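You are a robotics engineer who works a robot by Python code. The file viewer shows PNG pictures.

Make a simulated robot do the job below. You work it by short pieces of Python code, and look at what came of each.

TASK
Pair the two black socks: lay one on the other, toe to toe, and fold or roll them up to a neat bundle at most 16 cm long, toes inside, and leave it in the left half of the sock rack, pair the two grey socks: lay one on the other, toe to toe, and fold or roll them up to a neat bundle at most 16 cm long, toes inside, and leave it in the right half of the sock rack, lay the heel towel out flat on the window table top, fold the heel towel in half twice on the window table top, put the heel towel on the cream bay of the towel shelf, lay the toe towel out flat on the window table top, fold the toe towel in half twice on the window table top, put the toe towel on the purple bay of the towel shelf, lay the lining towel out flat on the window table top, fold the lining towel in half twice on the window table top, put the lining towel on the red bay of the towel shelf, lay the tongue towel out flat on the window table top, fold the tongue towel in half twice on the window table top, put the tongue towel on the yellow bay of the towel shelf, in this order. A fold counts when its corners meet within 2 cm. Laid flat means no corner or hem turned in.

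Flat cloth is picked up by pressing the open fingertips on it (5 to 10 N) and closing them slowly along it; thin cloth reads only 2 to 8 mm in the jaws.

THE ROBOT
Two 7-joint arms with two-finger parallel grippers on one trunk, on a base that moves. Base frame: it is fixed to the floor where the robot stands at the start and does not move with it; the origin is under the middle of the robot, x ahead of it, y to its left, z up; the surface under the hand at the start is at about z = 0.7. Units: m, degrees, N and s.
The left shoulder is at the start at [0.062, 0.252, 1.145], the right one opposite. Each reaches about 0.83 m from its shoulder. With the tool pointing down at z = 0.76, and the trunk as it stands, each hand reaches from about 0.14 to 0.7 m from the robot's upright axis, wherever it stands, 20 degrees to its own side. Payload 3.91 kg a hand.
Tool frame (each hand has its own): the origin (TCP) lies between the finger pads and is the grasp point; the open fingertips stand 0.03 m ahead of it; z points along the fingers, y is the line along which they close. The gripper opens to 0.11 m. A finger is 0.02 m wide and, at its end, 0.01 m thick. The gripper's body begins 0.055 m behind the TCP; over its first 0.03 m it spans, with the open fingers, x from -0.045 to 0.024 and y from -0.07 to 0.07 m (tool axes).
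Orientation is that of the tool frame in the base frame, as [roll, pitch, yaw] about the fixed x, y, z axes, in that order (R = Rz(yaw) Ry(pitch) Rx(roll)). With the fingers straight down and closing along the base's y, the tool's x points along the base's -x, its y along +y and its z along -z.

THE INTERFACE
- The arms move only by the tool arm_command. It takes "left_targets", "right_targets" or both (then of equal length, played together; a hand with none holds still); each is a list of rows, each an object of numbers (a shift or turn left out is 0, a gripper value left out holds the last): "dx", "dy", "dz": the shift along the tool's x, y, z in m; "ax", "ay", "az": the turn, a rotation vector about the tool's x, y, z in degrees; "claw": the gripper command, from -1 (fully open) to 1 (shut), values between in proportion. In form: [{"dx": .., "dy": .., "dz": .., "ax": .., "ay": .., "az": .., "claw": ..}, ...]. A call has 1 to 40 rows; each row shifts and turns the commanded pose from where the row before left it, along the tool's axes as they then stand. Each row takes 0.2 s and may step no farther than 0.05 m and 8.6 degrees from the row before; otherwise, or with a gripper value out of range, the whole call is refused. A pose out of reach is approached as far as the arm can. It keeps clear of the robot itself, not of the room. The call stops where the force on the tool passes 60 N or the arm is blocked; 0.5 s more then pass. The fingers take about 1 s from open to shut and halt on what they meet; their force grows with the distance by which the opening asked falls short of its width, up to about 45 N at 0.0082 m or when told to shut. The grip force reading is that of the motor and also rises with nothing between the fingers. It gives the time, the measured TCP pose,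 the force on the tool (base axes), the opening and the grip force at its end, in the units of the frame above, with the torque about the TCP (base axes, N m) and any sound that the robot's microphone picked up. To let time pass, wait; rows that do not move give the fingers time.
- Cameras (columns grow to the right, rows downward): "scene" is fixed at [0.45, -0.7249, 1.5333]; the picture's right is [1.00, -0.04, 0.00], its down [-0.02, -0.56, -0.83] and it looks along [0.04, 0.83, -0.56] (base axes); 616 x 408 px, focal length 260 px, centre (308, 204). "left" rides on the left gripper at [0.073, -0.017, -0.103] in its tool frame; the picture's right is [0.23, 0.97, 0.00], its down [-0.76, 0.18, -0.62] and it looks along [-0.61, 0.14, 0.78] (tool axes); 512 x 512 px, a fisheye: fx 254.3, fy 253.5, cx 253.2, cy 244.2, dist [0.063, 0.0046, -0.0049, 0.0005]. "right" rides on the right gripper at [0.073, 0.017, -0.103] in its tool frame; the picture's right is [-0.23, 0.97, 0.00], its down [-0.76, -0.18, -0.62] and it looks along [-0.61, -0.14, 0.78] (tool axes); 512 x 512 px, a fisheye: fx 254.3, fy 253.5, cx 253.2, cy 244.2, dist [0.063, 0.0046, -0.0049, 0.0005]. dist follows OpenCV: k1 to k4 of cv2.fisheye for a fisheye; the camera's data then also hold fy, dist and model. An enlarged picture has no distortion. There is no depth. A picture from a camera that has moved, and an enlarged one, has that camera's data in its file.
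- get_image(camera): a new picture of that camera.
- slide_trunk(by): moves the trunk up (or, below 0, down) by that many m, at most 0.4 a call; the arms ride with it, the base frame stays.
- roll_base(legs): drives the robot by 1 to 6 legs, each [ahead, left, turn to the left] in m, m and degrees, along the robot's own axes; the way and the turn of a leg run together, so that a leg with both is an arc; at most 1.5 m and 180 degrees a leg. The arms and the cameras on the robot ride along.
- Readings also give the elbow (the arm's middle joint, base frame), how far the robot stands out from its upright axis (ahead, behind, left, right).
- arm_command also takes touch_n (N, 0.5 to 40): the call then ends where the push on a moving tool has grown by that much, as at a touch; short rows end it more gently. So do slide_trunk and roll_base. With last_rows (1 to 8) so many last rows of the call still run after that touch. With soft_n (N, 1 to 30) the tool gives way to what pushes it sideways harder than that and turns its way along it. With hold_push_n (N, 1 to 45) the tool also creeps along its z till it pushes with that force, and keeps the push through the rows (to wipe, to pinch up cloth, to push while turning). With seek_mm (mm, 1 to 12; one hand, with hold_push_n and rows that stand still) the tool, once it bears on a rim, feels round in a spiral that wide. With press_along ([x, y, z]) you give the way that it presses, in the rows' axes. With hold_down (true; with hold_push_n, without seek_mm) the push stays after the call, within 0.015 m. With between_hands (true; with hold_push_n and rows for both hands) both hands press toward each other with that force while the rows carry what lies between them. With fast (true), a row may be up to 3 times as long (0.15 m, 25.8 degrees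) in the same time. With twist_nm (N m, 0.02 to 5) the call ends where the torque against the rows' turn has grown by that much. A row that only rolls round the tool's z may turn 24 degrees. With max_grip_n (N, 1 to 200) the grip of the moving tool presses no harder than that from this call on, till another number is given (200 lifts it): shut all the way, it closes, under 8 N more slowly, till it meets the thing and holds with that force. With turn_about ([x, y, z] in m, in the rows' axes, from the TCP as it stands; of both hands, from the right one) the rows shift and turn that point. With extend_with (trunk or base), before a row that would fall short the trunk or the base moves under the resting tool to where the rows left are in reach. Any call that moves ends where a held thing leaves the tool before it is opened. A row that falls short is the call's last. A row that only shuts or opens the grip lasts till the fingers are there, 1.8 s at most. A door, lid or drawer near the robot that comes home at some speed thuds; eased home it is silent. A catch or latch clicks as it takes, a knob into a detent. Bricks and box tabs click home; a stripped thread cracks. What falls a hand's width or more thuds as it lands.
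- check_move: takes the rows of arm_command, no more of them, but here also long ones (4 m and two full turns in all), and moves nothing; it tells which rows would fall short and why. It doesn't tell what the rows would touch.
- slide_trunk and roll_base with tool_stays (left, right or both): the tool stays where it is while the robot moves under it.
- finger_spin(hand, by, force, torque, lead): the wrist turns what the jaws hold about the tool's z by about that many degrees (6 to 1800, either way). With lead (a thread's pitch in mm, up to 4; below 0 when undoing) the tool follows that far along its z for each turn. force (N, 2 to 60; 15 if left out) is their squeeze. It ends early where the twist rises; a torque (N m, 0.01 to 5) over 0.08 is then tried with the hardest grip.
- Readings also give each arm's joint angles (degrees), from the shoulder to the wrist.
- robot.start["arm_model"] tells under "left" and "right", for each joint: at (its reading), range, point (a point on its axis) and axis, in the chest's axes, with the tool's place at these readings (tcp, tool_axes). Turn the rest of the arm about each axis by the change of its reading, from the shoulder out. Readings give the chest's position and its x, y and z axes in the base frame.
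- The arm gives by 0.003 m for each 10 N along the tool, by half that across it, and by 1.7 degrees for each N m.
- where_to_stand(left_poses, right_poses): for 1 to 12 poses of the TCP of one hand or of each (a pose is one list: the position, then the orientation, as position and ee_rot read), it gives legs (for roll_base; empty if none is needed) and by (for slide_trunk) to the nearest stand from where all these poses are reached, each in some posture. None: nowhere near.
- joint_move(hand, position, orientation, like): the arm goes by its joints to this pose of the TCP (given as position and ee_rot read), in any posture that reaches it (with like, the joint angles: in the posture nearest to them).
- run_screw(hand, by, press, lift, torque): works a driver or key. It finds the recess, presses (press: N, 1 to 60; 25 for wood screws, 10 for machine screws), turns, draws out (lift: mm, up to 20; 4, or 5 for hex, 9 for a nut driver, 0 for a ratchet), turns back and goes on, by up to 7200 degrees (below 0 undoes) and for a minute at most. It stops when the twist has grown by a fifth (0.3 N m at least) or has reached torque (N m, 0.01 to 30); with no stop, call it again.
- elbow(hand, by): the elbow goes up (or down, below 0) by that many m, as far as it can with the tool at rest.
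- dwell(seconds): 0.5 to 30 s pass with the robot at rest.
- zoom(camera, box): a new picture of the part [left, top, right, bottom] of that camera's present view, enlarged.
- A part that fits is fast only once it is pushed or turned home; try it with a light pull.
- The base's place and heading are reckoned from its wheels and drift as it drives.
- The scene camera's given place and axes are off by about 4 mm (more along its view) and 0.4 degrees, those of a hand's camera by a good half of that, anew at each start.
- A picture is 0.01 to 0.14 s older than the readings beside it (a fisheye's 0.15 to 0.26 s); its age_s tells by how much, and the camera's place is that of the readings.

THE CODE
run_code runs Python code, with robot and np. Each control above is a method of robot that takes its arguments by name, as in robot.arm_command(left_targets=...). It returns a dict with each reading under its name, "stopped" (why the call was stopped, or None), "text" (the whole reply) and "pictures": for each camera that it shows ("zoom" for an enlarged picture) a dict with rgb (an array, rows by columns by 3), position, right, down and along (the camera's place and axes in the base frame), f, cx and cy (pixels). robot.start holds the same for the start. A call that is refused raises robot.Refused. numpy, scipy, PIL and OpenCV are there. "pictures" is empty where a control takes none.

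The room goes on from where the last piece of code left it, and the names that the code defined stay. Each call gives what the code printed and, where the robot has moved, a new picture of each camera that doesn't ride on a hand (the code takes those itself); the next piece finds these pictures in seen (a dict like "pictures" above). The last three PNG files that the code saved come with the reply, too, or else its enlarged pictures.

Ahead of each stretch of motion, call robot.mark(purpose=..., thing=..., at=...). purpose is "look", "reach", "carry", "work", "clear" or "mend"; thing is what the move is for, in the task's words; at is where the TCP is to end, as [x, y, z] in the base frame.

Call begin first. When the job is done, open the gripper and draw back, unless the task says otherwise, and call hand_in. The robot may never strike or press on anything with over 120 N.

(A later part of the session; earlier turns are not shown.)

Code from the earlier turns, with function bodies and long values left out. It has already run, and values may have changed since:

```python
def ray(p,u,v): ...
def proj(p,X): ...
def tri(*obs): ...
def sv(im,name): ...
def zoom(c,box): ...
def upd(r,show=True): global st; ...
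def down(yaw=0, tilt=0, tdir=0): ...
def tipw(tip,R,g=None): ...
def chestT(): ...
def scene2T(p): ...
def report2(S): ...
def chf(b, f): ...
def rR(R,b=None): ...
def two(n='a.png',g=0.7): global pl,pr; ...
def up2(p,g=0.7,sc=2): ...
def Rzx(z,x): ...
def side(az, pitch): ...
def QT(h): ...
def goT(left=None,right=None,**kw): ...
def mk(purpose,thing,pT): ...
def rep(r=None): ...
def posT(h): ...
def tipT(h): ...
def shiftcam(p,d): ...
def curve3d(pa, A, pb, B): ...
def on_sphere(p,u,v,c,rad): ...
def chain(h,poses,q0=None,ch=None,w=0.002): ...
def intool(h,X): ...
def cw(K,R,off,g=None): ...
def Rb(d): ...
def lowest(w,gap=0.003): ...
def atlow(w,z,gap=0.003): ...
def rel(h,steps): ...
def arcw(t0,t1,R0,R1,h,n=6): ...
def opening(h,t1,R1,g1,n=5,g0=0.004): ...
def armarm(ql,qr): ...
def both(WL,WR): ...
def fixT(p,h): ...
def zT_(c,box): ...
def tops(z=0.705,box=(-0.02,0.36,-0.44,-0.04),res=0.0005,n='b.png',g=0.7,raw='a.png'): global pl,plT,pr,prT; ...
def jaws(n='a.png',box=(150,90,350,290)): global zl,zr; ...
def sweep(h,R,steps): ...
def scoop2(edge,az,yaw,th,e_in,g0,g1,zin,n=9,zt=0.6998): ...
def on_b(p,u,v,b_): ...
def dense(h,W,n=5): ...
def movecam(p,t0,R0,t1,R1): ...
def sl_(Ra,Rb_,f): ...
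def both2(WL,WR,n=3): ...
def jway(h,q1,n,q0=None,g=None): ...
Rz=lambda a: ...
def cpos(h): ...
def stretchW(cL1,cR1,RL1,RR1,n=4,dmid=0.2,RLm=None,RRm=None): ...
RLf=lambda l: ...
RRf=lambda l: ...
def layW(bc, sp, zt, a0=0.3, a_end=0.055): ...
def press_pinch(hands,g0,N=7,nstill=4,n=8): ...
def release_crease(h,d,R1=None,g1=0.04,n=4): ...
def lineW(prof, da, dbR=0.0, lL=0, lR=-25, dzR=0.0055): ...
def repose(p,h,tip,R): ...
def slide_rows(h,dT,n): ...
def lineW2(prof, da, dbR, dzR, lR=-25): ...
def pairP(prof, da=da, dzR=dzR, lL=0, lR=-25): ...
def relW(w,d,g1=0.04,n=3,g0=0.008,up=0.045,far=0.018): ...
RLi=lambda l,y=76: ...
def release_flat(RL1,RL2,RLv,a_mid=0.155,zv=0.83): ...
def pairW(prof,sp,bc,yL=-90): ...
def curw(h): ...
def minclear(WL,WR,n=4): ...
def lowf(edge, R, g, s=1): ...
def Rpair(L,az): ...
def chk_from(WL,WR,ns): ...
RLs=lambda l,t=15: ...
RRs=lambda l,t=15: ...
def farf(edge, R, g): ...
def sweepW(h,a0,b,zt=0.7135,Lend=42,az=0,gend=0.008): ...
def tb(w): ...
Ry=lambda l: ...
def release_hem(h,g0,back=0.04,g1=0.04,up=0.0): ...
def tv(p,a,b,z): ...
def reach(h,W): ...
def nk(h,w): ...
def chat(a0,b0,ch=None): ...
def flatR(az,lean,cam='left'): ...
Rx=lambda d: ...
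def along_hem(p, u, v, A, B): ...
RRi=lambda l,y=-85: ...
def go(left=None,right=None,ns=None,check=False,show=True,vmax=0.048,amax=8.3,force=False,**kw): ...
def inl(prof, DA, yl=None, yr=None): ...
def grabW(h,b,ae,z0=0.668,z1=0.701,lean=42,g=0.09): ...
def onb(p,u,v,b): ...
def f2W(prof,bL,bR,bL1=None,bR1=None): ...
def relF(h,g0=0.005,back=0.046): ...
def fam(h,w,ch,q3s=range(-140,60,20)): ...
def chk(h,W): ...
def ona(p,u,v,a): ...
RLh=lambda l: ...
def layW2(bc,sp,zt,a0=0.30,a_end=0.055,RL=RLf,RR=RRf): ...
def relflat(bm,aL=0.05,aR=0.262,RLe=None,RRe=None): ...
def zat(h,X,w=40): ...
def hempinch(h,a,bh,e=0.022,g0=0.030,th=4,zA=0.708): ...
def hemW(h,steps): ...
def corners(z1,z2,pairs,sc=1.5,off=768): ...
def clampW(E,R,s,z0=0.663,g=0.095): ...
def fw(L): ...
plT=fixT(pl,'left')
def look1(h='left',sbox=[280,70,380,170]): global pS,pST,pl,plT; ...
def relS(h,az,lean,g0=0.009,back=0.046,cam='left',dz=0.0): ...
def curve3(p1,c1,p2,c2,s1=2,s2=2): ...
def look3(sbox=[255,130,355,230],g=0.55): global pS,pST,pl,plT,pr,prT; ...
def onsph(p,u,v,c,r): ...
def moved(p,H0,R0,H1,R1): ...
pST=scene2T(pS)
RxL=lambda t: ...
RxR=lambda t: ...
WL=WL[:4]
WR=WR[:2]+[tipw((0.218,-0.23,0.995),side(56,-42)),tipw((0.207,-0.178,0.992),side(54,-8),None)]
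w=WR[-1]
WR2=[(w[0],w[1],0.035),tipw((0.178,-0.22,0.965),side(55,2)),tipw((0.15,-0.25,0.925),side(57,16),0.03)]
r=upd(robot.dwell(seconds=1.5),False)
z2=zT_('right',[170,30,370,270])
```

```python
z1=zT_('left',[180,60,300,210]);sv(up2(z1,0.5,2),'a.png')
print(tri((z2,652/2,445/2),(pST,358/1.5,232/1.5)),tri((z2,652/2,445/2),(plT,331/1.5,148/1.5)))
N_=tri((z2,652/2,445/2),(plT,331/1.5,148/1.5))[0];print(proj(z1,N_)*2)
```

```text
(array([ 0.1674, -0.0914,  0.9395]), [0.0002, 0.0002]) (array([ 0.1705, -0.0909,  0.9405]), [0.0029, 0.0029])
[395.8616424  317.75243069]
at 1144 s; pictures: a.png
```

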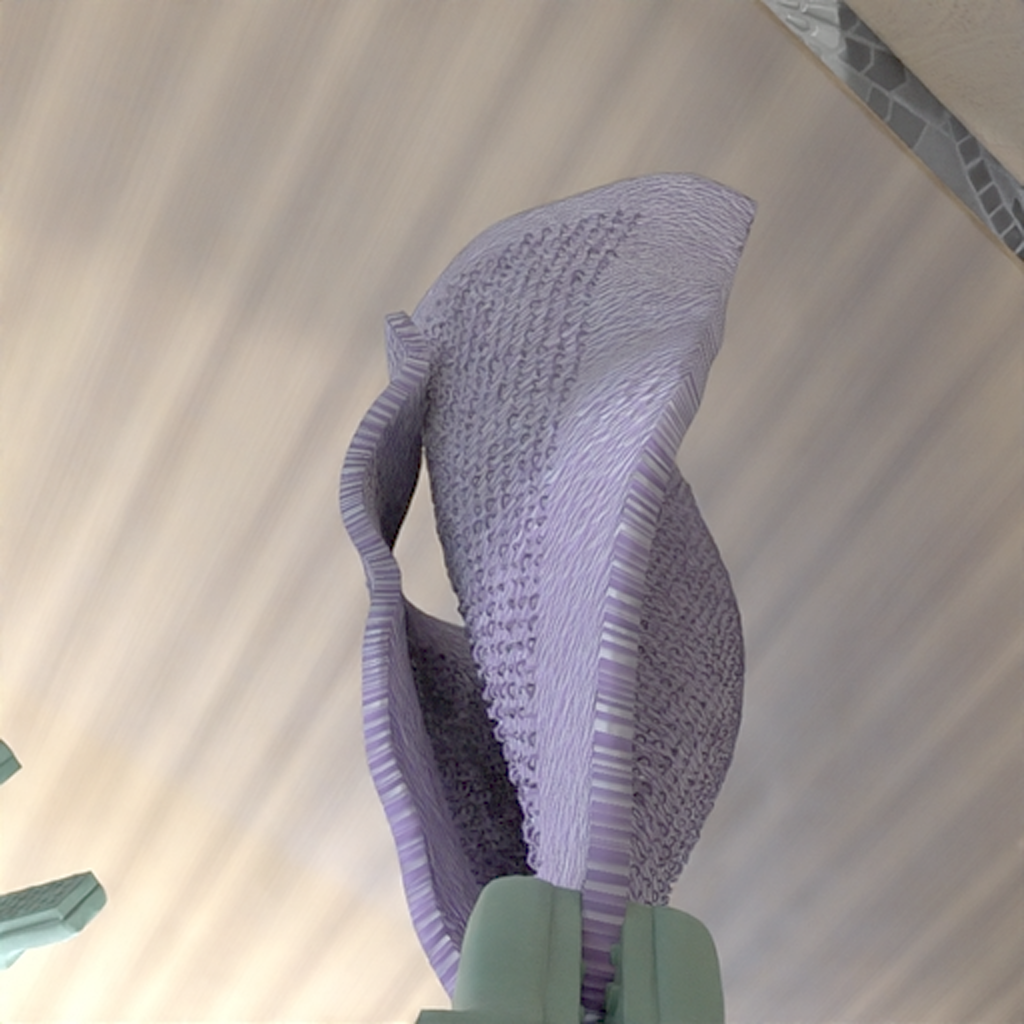

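```python
def onpl(p,u,v,X0,n):
    o,d=ray(p,u,v);return o+d*((X0-o)@n)/(d@n)
N_=tri((z2,652/2,445/2),(z1,398/2,316/2));print(N_);N_=N_[0]
o,d1=ray(z1,410/2,330/2);_,d2=ray(z1,400/2,600/2);n=np.cross(d1,d2);n/=np.linalg.norm(n);print('n',n)
for u,v in[(652,445),(580,440),(510,457),(450,438),(400,405),(300,345),(630,490),(625,580),(590,700)]: print((u,v),onpl(z2,u/2,v/2,N_,n).round(3))
curve3(z2,[(640,225),(600,215),(540,185),(480,130)],z1,[(755,205),(700,178),(620,183),(520,215),(450,275),(420,330),(425,450),(460,600)])
print(tipT('left'),z1['position'])
```

```text
(array([ 0.1694, -0.0899,  0.9407]), [0.0015, 0.0015])
n [-0.87967835 -0.46487378  0.10029138]
(652, 445) [ 0.169 -0.088  0.941]
(580, 440) [ 0.179 -0.112  0.928]
(510, 457) [ 0.19  -0.132  0.923]
(450, 438) [ 0.196 -0.148  0.91 ]
(400, 405) [ 0.201 -0.159  0.898]
(300, 345) [ 0.208 -0.177  0.878]
(630, 490) [ 0.173 -0.094  0.951]
(625, 580) [ 0.176 -0.093  0.982]
(590, 700) [ 0.187 -0.104  1.025]
(640, 225) [([0.181, -0.066, 0.897], 0.0006, [518, 217]), ([0.178, -0.073, 0.895], 0.0007, [491, 240]), ([0.176, -0.08, 0.893], 0.0008, [467, 261]), ([0.174, -0.084, 0.892], 0.0009, [450, 276]), ([0.173, -0.087, 0.891], 0.0014, [443, 287]), ([0.173, -0.09, 0.89], 0.002, [436, 301]), ([0.172, -0.094, 0.889], 0.0027, [428, 316])]
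(600, 215) [([0.2, -0.044, 0.9], 0.0, [645, 181]), ([0.176, -0.101, 0.884], 0.0, [421, 342])]
(540, 185) [([0.224, -0.034, 0.895], 0.0003, [755, 205]), ([0.183, -0.115, 0.874], 0.0002, [423, 410])]
(480, 130) [([0.19, -0.126, 0.861], 0.0003, [427, 458])]
[ 0.22428819 -0.09856321  1.14160114] [ 0.18331275 -0.03663978  1.27531216]
at 1144 s; pictures: none, as the robot has not moved
```

```python
H0,R0=tipT('left'),QT('left');z2o=z2;z1o=z1
WL=[tipw((0.22,-0.101,1.143),down(-45)),tipw((0.21,-0.107,1.146),down(8)),tipw((0.207,-0.11,1.148),down(34))]
WR=[tipw((0.15,-0.25,0.927),side(57,16)),tipw((0.16,-0.24,0.932),side(57,17)),tipw((0.172,-0.225,0.938),side(57,18),0.026)]
minclear(WL,WR,2)
mk('reach','toe towel',WR[-1][0])
r=goT(WL,WR,ns=[5,7,5],show=False);r=upd(robot.dwell(seconds=1.5),False);rep(r)
z1=zT_('left',[180,60,300,210]);z2=zT_('right',[170,60,350,270]);pS=zoom('scene',[270,160,330,215]);pST=scene2T(pS)
sv(up2(z1,0.5,2),'a.png');sv(up2(z2,0.45,2),'b.png');sv(up2(pS,0.6,2),'c.png')
```

```text
armarm (0.278, 'finger', 'finger', 5) L (0.113, 'finger/shelf', 0) R (0.091, 'cam/top', 0) err 0
t 1149.8 stop None
  left tip [ 0.207 -0.109  1.149] gap 0.0027 F [-0.3, 0.5, 0.7] q [152.4, 13.8, -96.6, 82.6, 123.6, -96.7, 103.2] (0.133, 'finger/shelf')
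  right tip [ 0.171 -0.224  0.937] gap 0.0256 F [0.1, 0.7, 0.8] q [23.8, 37.2, -26.6, 120.7, -27.9, 22.1, 63.6] (0.096, 'fore/top')
at 1151 s; pictures: scene, a.png, b.png, c.png
```

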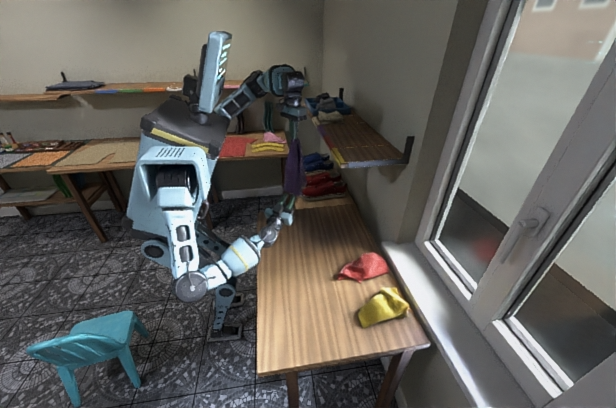

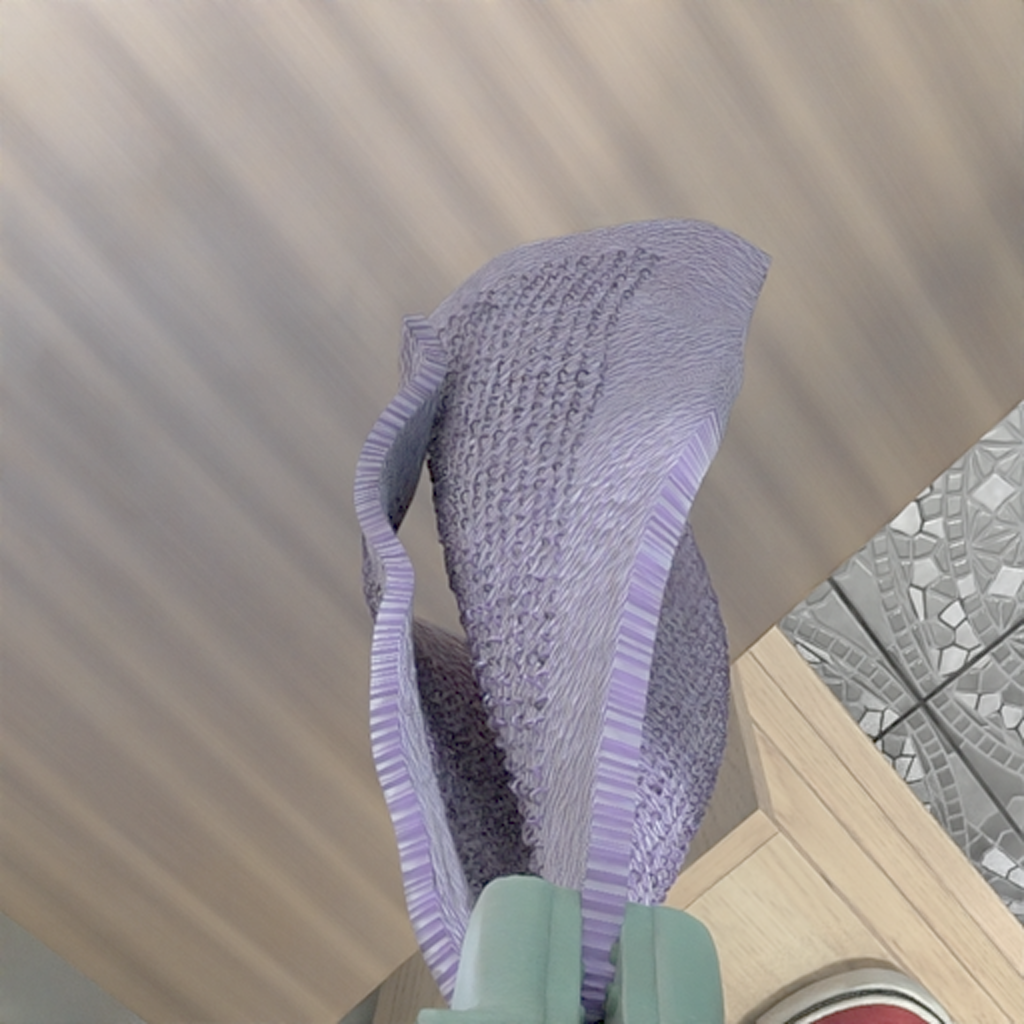

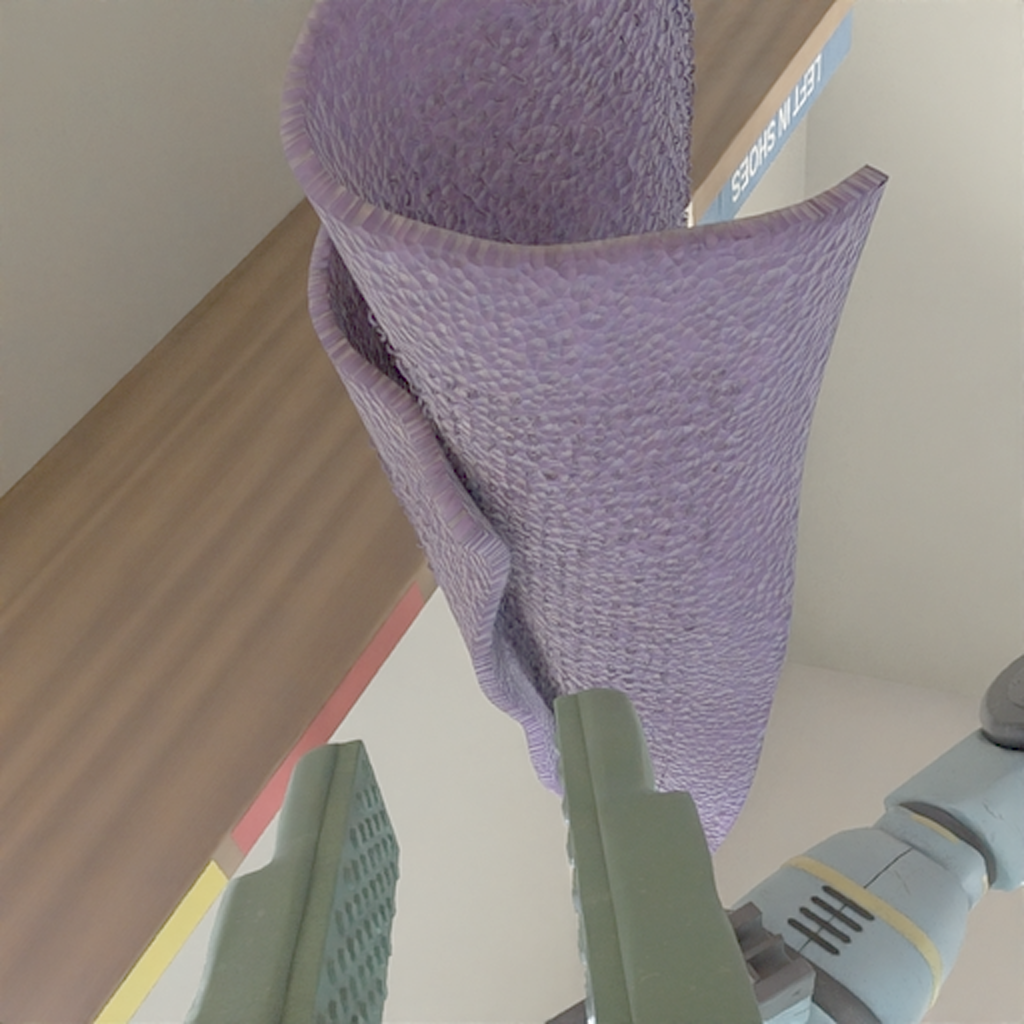

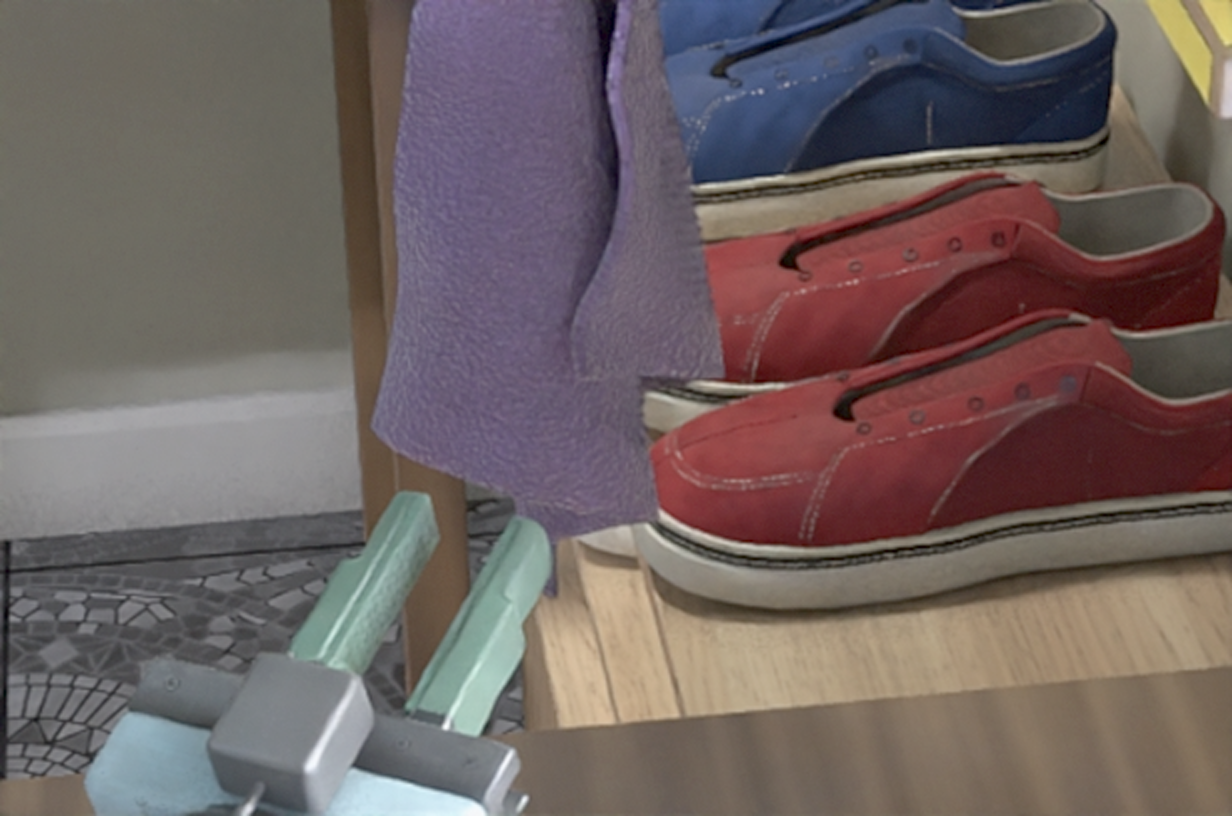

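```python
Nt=tri((z2,487/2,545/2),(z1,412/2,320/2),(pST,577/2,378/2));print(Nt,tri((z2,487/2,545/2),(z1,412/2,320/2)))
curve3(z2,[(878,180),(780,215),(660,240),(540,252),(430,235),(340,200),(300,150),(292,90)],z1,[(770,258),(730,232),(680,220),(600,226),(520,248),(470,285),(440,320),(428,400),(432,470),(450,570)])
o,d1=ray(z1,420/2,330/2);_,d2=ray(z1,400/2,580/2);n=np.cross(d1,d2);n/=np.linalg.norm(n);print('n',n)
curve3(z2,[(487,545),(455,510),(425,440),(395,395),(345,350),(320,300)],pST,[(577,378),(620,378),(660,376),(722,376)])
curve3(z2,[(500,570),(490,620),(487,680),(520,715)],z1,[(412,320),(435,355),(420,390),(385,425),(368,480),(375,525),(400,580),(388,660)])
```

```text
(array([ 0.2029, -0.1641,  0.946 ]), [0.0026, 0.0016, 0.002]) (array([ 0.2031, -0.1626,  0.9493]), [0.0011, 0.0011])
(878, 180) [([0.145, -0.121, 0.905], 0.0, [752, 246])]
(780, 215) [([0.155, -0.136, 0.903], 0.0, [674, 220])]
(660, 240) [([0.169, -0.147, 0.901], 0.0001, [594, 228])]
(540, 252) [([0.184, -0.156, 0.898], 0.0, [519, 249])]
(430, 235) [([0.201, -0.159, 0.895], 0.0001, [460, 297])]
(340, 200) [([0.232, -0.138, 0.9], 0.0003, [433, 475]), ([0.234, -0.136, 0.9], 0.0005, [435, 489]), ([0.235, -0.135, 0.901], 0.0006, [437, 498]), ([0.236, -0.133, 0.902], 0.0007, [439, 507]), ([0.237, -0.132, 0.902], 0.0008, [440, 516]), ([0.239, -0.13, 0.903], 0.0009, [442, 525]), ([0.24, -0.128, 0.904], 0.0011, [444, 538]), ([0.242, -0.126, 0.905], 0.0012, [446, 547]), ([0.243, -0.125, 0.906], 0.0013, [448, 556]), ([0.244, -0.123, 0.906], 0.0014, [449, 565])]
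(300, 150) [([0.234, -0.14, 0.89], 0.0018, [432, 471]), ([0.236, -0.138, 0.891], 0.0019, [434, 480]), ([0.238, -0.136, 0.892], 0.0021, [436, 493]), ([0.239, -0.134, 0.893], 0.0023, [439, 507]), ([0.241, -0.132, 0.894], 0.0024, [440, 516]), ([0.242, -0.13, 0.895], 0.0026, [443, 529]), ([0.244, -0.127, 0.896], 0.0028, [445, 543]), ([0.246, -0.125, 0.896], 0.003, [448, 556]), ([0.248, -0.122, 0.897], 0.0032, [450, 570])]
(292, 90) [([0.235, -0.138, 0.883], 0.0005, [432, 471]), ([0.237, -0.136, 0.884], 0.0007, [435, 484]), ([0.238, -0.134, 0.884], 0.0008, [436, 493]), ([0.239, -0.133, 0.885], 0.0009, [438, 502]), ([0.241, -0.13, 0.886], 0.0011, [440, 516]), ([0.242, -0.129, 0.886], 0.0012, [442, 525]), ([0.244, -0.126, 0.887], 0.0014, [444, 538]), ([0.246, -0.125, 0.888], 0.0015, [446, 547]), ([0.248, -0.122, 0.889], 0.0017, [448, 561]), ([0.249, -0.121, 0.889], 0.0018, [450, 570])]
n [ 0.59429328 -0.79960729  0.08627679]
(487, 545) [([0.202, -0.166, 0.946], 0.002, [577, 378]), ([0.202, -0.165, 0.946], 0.0023, [580, 378]), ([0.203, -0.165, 0.946], 0.0032, [586, 378])]
(455, 510) [([0.208, -0.162, 0.942], 0.0, [589, 378]), ([0.209, -0.162, 0.942], 0.0007, [595, 378]), ([0.21, -0.161, 0.942], 0.0015, [600, 378]), ([0.211, -0.161, 0.943], 0.0023, [606, 378]), ([0.212, -0.161, 0.943], 0.0031, [612, 378]), ([0.213, -0.16, 0.943], 0.0039, [618, 378])]
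(425, 440) [([0.218, -0.152, 0.935], 0.0, [619, 378]), ([0.218, -0.152, 0.935], 0.0001, [620, 378]), ([0.219, -0.152, 0.936], 0.0005, [623, 378]), ([0.22, -0.151, 0.936], 0.0009, [626, 378]), ([0.22, -0.151, 0.936], 0.0013, [629, 378]), ([0.221, -0.151, 0.936], 0.0017, [632, 377]), ([0.221, -0.151, 0.936], 0.002, [635, 377]), ([0.222, -0.15, 0.936], 0.0024, [638, 377]), ([0.223, -0.15, 0.936], 0.0028, [641, 377]), ([0.223, -0.15, 0.936], 0.0032, [644, 377]), ([0.224, -0.15, 0.936], 0.0036, [647, 377])]
(395, 395) [([0.228, -0.145, 0.931], 0.0, [648, 377]), ([0.228, -0.145, 0.931], 0.0003, [650, 377]), ([0.229, -0.145, 0.931], 0.0007, [653, 376]), ([0.23, -0.144, 0.932], 0.001, [655, 376]), ([0.23, -0.144, 0.932], 0.0014, [658, 376])]
(345, 350) [([0.242, -0.139, 0.927], 0.0, [690, 376])]
(320, 300) [([0.252, -0.131, 0.922], 0.0, [715, 376])]
(500, 570) [([0.203, -0.158, 0.958], 0.0, [428, 345]), ([0.204, -0.158, 0.959], 0.0002, [431, 348]), ([0.204, -0.157, 0.959], 0.0004, [433, 352]), ([0.206, -0.156, 0.961], 0.0, [430, 367]), ([0.206, -0.155, 0.961], 0.0001, [429, 369]), ([0.206, -0.155, 0.962], 0.0003, [427, 373]), ([0.207, -0.155, 0.962], 0.0005, [426, 377]), ([0.207, -0.154, 0.962], 0.0006, [425, 379]), ([0.208, -0.154, 0.963], 0.0008, [423, 383]), ([0.208, -0.154, 0.963], 0.001, [422, 386]), ([0.208, -0.154, 0.964], 0.0012, [420, 390])]
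(490, 620) [([0.203, -0.164, 0.965], 0.0015, [412, 320]), ([0.203, -0.164, 0.966], 0.0016, [414, 322]), ([0.203, -0.163, 0.966], 0.0018, [416, 326]), ([0.203, -0.163, 0.966], 0.002, [418, 330]), ([0.203, -0.162, 0.967], 0.0023, [422, 335]), ([0.204, -0.161, 0.968], 0.0025, [424, 338]), ([0.204, -0.161, 0.968], 0.0027, [427, 342]), ([0.204, -0.16, 0.968], 0.003, [430, 347]), ([0.204, -0.16, 0.969], 0.0032, [432, 351]), ([0.212, -0.155, 0.976], 0.0, [403, 407]), ([0.215, -0.154, 0.98], 0.0019, [383, 430]), ([0.216, -0.153, 0.98], 0.0021, [382, 436]), ([0.217, -0.153, 0.981], 0.0023, [380, 442]), ([0.217, -0.152, 0.982], 0.0025, [378, 448]), ([0.218, -0.152, 0.982], 0.0027, [376, 453]), ([0.219, -0.151, 0.984], 0.003, [374, 461]), ([0.22, -0.15, 0.984], 0.0032, [372, 467]), ([0.22, -0.15, 0.985], 0.0034, [370, 473]), ([0.221, -0.149, 0.986], 0.0036, [368, 479]), ([0.229, -0.135, 0.999], 0.0013, [399, 584]), ([0.23, -0.135, 1.0], 0.0015, [398, 592]), ([0.231, -0.134, 1.0], 0.0016, [397, 598]), ([0.231, -0.133, 1.001], 0.0017, [396, 604]), ([0.232, -0.133, 1.002], 0.0019, [395, 612]), ([0.233, -0.132, 1.003], 0.002, [394, 618]), ([0.234, -0.131, 1.004], 0.0021, [393, 623]), ([0.234, -0.131, 1.005], 0.0023, [392, 632]), ([0.235, -0.13, 1.005], 0.0024, [391, 637]), ([0.236, -0.129, 1.006], 0.0025, [391, 643]), ([0.236, -0.129, 1.007], 0.0027, [389, 652]), ([0.237, -0.128, 1.008], 0.0028, [388, 657])]
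(487, 680) [([0.22, -0.153, 1.0], 0.0, [370, 475]), ([0.222, -0.15, 1.003], 0.0, [372, 503]), ([0.223, -0.148, 1.004], 0.0001, [373, 512]), ([0.224, -0.147, 1.006], 0.0002, [374, 522]), ([0.224, -0.147, 1.006], 0.0003, [376, 527]), ([0.225, -0.146, 1.007], 0.0006, [379, 534]), ([0.225, -0.145, 1.008], 0.0008, [382, 540]), ([0.226, -0.144, 1.009], 0.0011, [385, 548]), ([0.226, -0.143, 1.01], 0.0014, [389, 556]), ([0.226, -0.142, 1.011], 0.0016, [392, 561]), ([0.227, -0.141, 1.012], 0.0019, [395, 569]), ([0.227, -0.14, 1.012], 0.0022, [399, 577]), ([0.236, -0.132, 1.023], 0.001, [388, 660])]
(520, 715) [([0.2, -0.165, 0.991], 0.0026, [412, 320]), ([0.2, -0.165, 0.991], 0.0027, [414, 322]), ([0.2, -0.164, 0.992], 0.0029, [416, 326]), ([0.2, -0.164, 0.992], 0.0031, [418, 330]), ([0.2, -0.163, 0.993], 0.0033, [421, 334]), ([0.2, -0.163, 0.993], 0.0035, [423, 337]), ([0.2, -0.162, 0.994], 0.0036, [425, 340]), ([0.201, -0.162, 0.994], 0.0038, [427, 343]), ([0.21, -0.156, 1.005], 0.0, [388, 422]), ([0.211, -0.156, 1.006], 0.0003, [384, 428]), ([0.211, -0.155, 1.007], 0.0005, [382, 434]), ([0.212, -0.155, 1.008], 0.0006, [381, 438]), ([0.212, -0.154, 1.008], 0.0008, [379, 444]), ([0.213, -0.154, 1.009], 0.0009, [378, 448]), ([0.213, -0.154, 1.01], 0.0011, [376, 453]), ([0.214, -0.153, 1.01], 0.0012, [375, 457]), ([0.214, -0.153, 1.011], 0.0014, [373, 463]), ([0.215, -0.152, 1.012], 0.0015, [372, 467]), ([0.215, -0.152, 1.012], 0.0017, [370, 473]), ([0.216, -0.152, 1.013], 0.0018, [369, 477]), ([0.222, -0.141, 1.025], 0.0, [395, 569]), ([0.222, -0.14, 1.025], 0.0001, [397, 573]), ([0.225, -0.137, 1.029], 0.0, [396, 604]), ([0.225, -0.137, 1.03], 0.0001, [396, 609]), ([0.226, -0.136, 1.031], 0.0002, [395, 615]), ([0.226, -0.136, 1.032], 0.0003, [394, 621]), ([0.227, -0.135, 1.032],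 0.0004, [393, 626]), ([0.227, -0.135, 1.033], 0.0005, [392, 632]), ([0.228, -0.134, 1.034], 0.0006, [391, 637]), ([0.228, -0.134, 1.034], 0.0007, [391, 643]), ([0.229, -0.133, 1.035], 0.0008, [390, 649]), ([0.229, -0.133, 1.036], 0.0009, [389, 654]), ([0.23, -0.132, 1.037], 0.001, [388, 660])]
at 1151 s; pictures: none, as the robot has not moved
```

```python
N_=np.array([0.203,-0.164,0.947]);f=np.array([np.cos(np.radians(37)),np.sin(np.radians(37)),0]);nl=np.array([-f[1],f[0],0]);Rn=side(55,6)
Ed=lambda d,n_:N_+d*f+n_*nl+[0,0,0.003]
W=[lowf(Ed(-0.02,0.009),Rn,0.022,1),lowf(Ed(0.006,0.008),Rn,0.022,1),lowf(Ed(0.027,0.004),Rn,0.022,1)]
mk('reach','toe towel',W[-1][0])
r=goT(None,W,ns=[3,2,3],show=False);r=upd(robot.dwell(seconds=0.5),False);rep(r)
z1=zT_('left',[180,60,300,210]);z2=zT_('right',[190,120,330,270]);pS=zoom('scene',[275,165,315,205]);pST=scene2T(pS)
sv(up2(z1,0.5,1.5),'a.png');sv(up2(z2,0.45,2),'b.png');sv(up2(pS,0.6,1.5),'c.png')
```

```text
t 1153.8 stop None
  left tip [ 0.207 -0.109  1.149] gap 0.0027 F [0.3, -0.4, -0.9] q [152.3, 13.8, -96.6, 82.5, 123.5, -96.7, 103.2] (0.132, 'finger/shelf')
  right tip [ 0.233 -0.15   0.952] gap 0.0216 F [0.1, -0.6, 0.6] q [56.4, 41.3, -56.7, 119.6, -26.2, -6.0, 71.8] (0.134, 'cam/top')
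at 1155 s; pictures: scene, a.png, b.png, c.png
```

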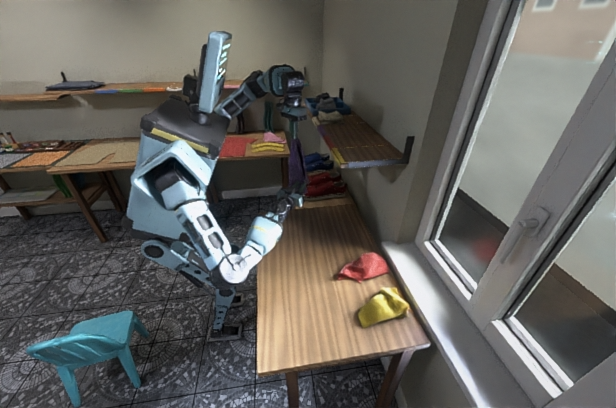

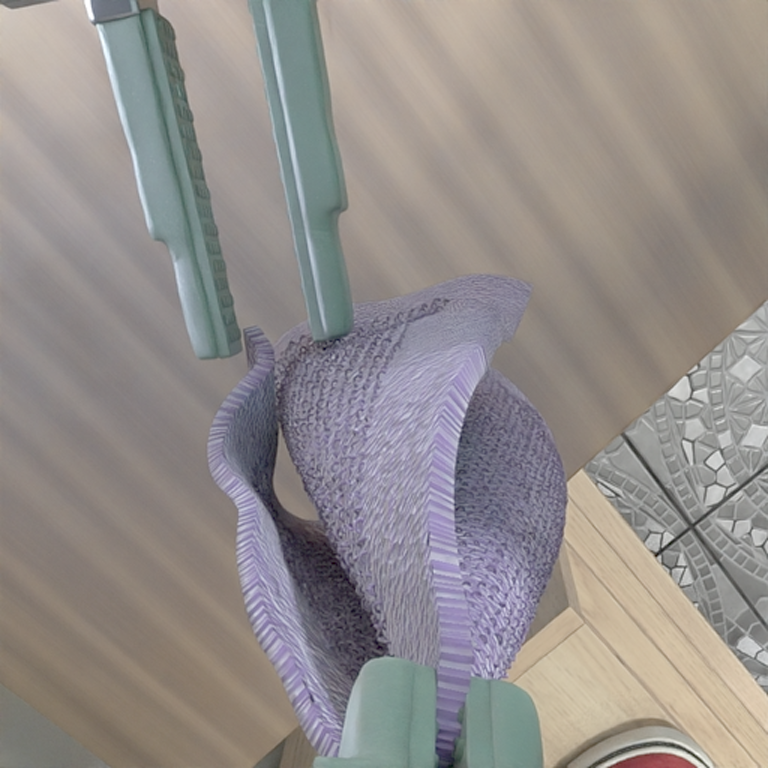

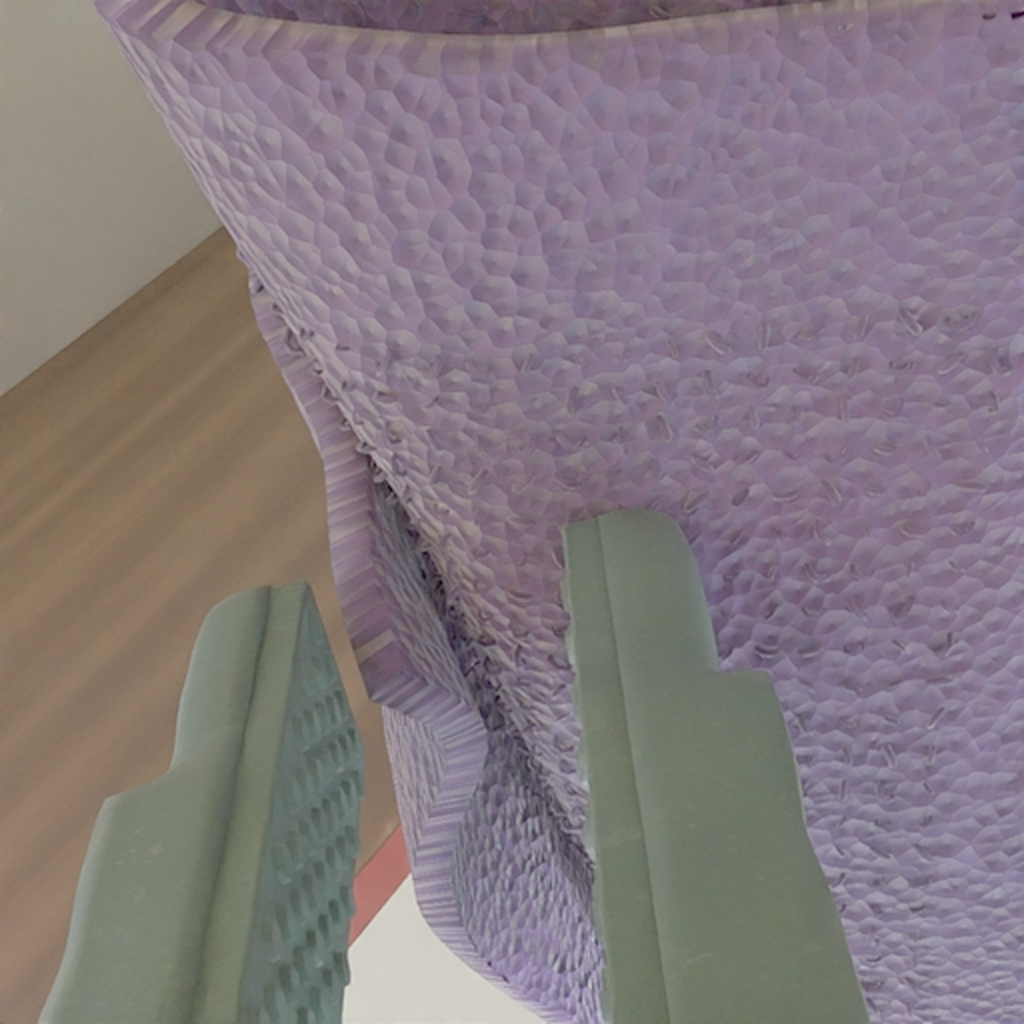

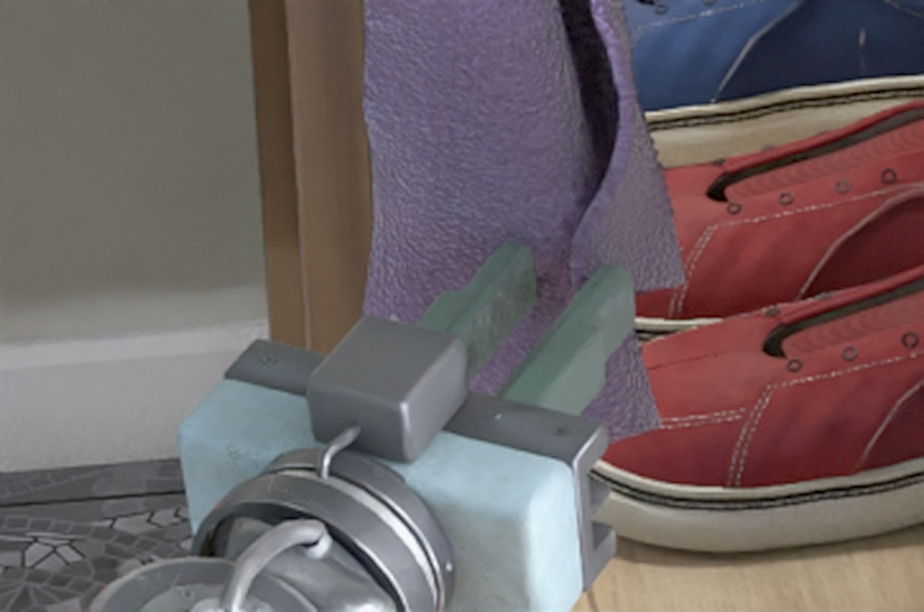

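```python
Nt=tri((z2,378/2,680/2),(z1,250/1.5,328/1.5));print(Nt,intool('right',Nt[0]))
for (u,v),(u2,v2) in[((470,740),(266,358)),((425,890),(213,450))]:
    X=tri((z2,u/2,v/2),(z1,u2/1.5,v2/1.5));print(X,intool('right',X[0]))
print(proj(z1,tipT('right')+QT('right').apply([0,0.011,0]))*1.5,proj(z1,tipT('right')+QT('right').apply([0,-0.011,0]))*1.5)
```

```text
(array([ 0.2315, -0.1596,  0.9476]), [0.0013, 0.0013]) [ 0.0031 -0.0042  0.0206]
(array([ 0.2305, -0.1518,  0.9613]), [0.0016, 0.0016]) [-0.0099  0.001   0.0278]
(array([ 0.2488, -0.1478,  0.9946]), [0.002, 0.002]) [-0.0415 -0.012   0.045 ]
[312.99320454 358.15007393] [237.87232716 370.97876203]
at 1155 s; pictures: none, as the robot has not moved
```

```python
WL=[tipw((0.205,-0.11,1.148),down(38)),tipw((0.198,-0.112,1.148),down(56)),tipw((0.196,-0.113,1.148),down(64))]
WR=[tipw((0.212,-0.175,0.949),side(53,6)),tipw((0.198,-0.194,0.946),side(51,6)),tipw((0.196,-0.198,0.946),side(50,6),0.022)]
mk('mend','toe towel',WR[-1][0])
r=goT(WL,WR,ns=[4,4,3],show=False);r=upd(robot.dwell(seconds=1.5),False);rep(r)
z1=zT_('left',[180,60,300,210]);z2=zT_('right',[170,80,340,270]);pS=zoom('scene',[275,165,315,205]);pST=scene2T(pS)
sv(up2(z1,0.5,2),'a.png');sv(up2(z2,0.45,2),'b.png');sv(up2(pS,0.6,1.5),'c.png')
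```

```text
t 1158.8 stop None
  left tip [ 0.196 -0.114  1.147] gap 0.0027 F [-0.3, -0.3, -0.6] q [156.2, 13.5, -101.1, 85.1, 127.5, -92.7, 133.7] (0.137, 'finger/shelf')
  right tip [ 0.195 -0.198  0.944] gap 0.0216 F [-0.1, 0.4, 0.2] q [40.9, 47.0, -45.9, 128.6, -29.2, -7.2, 70.6] (0.13, 'cam/top')
at 1160 s; pictures: scene, a.png, b.png, c.png
```

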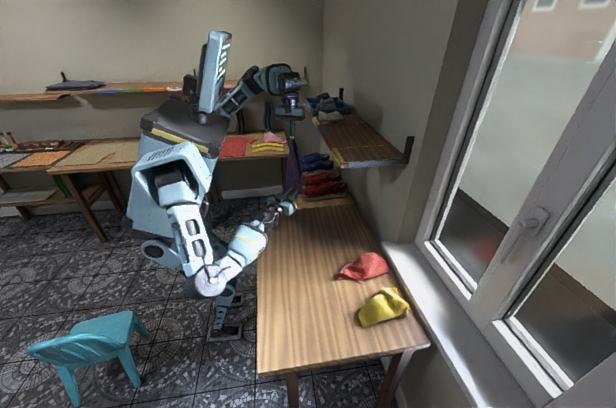

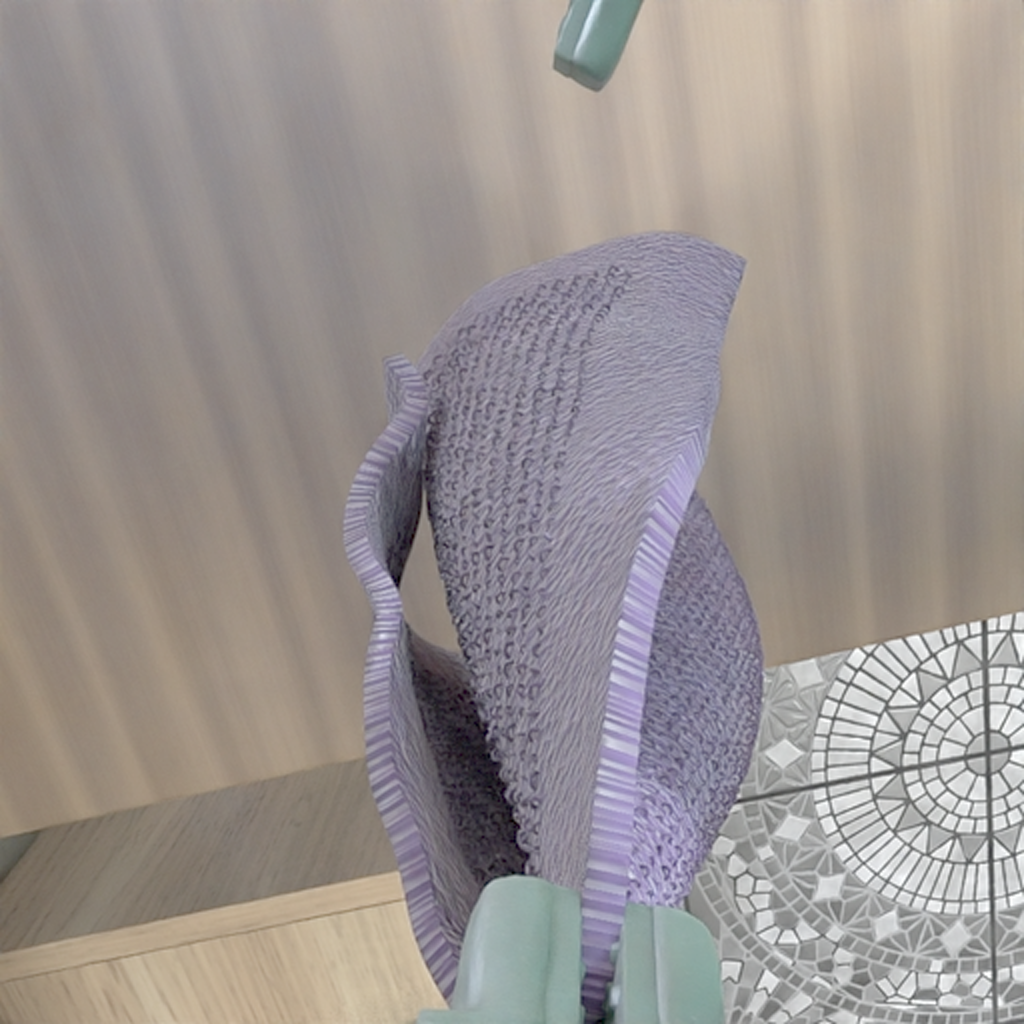

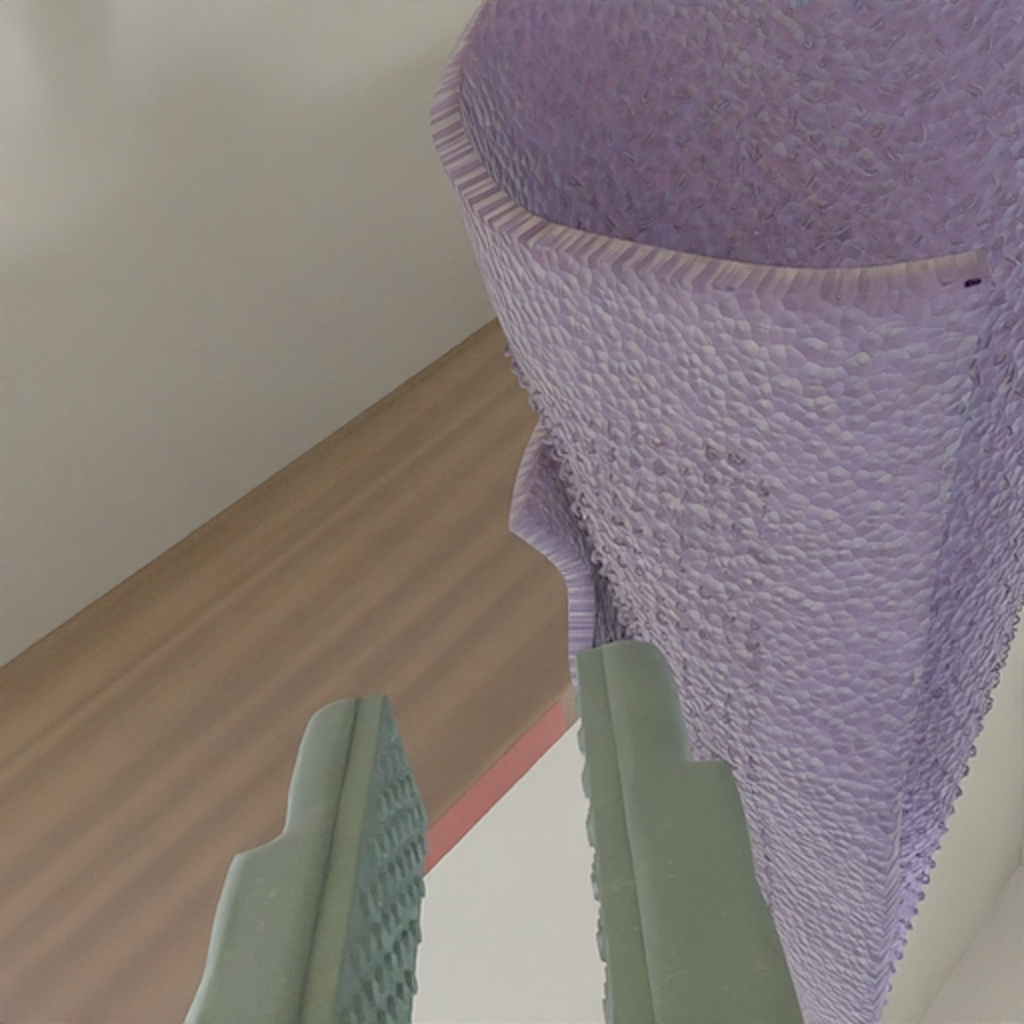

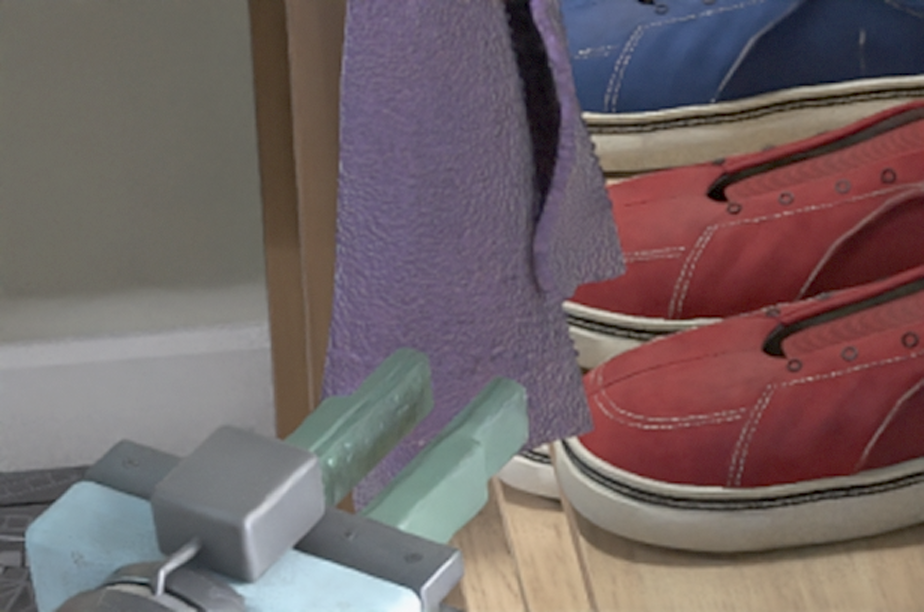

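```python
WL=[tipw((0.196,-0.11,1.143),down(60,20,-28)),tipw((0.196,-0.106,1.138),down(56,38,-32))]
both2(WL,None,1)
mk('work','toe towel',WL[-1][0])
r=goT(WL,None,ns=[4,4],show=False);r=upd(robot.dwell(seconds=1.5),False);rep(r)
z1=zat('left',(0.21,-0.14,0.97),80);z2=zT_('right',[150,60,350,270]);pS=zoom('scene',[275,160,320,205]);pST=scene2T(pS)
sv(up2(z1,0.5,2),'a.png');sv(up2(z2,0.45,2),'b.png');sv(up2(pS,0.6,1.5),'c.png')
```

```text
0.0 0 (0.242, 'finger', 'finger') [159  24 -99 105 113 -76 141] (0.149, 'finger/shelf') [ 41  47 -46 129 -29  -7  71] (0.13, 'cam/top')
0.0 0 (0.233, 'finger', 'finger') [159  33 -99 122  93 -64 151] (0.158, 'finger/shelf') [ 41  47 -46 129 -29  -7  71] (0.13, 'cam/top')
t 1163.7 stop None
  left tip [ 0.196 -0.107  1.138] gap 0.0027 F [0.0, 0.1, -1.5] q [151.0, 33.0, -90.7, 122.1, 89.7, -71.0, 152.0] (0.16, 'finger/shelf')
  right tip [ 0.194 -0.2    0.945] gap 0.0216 F [-0.1, -0.1, 0.4] q [40.7, 47.0, -45.8, 128.6, -29.2, -7.1, 70.6] (0.13, 'cam/top')
at 1164 s; pictures: scene, a.png, b.png, c.png
```

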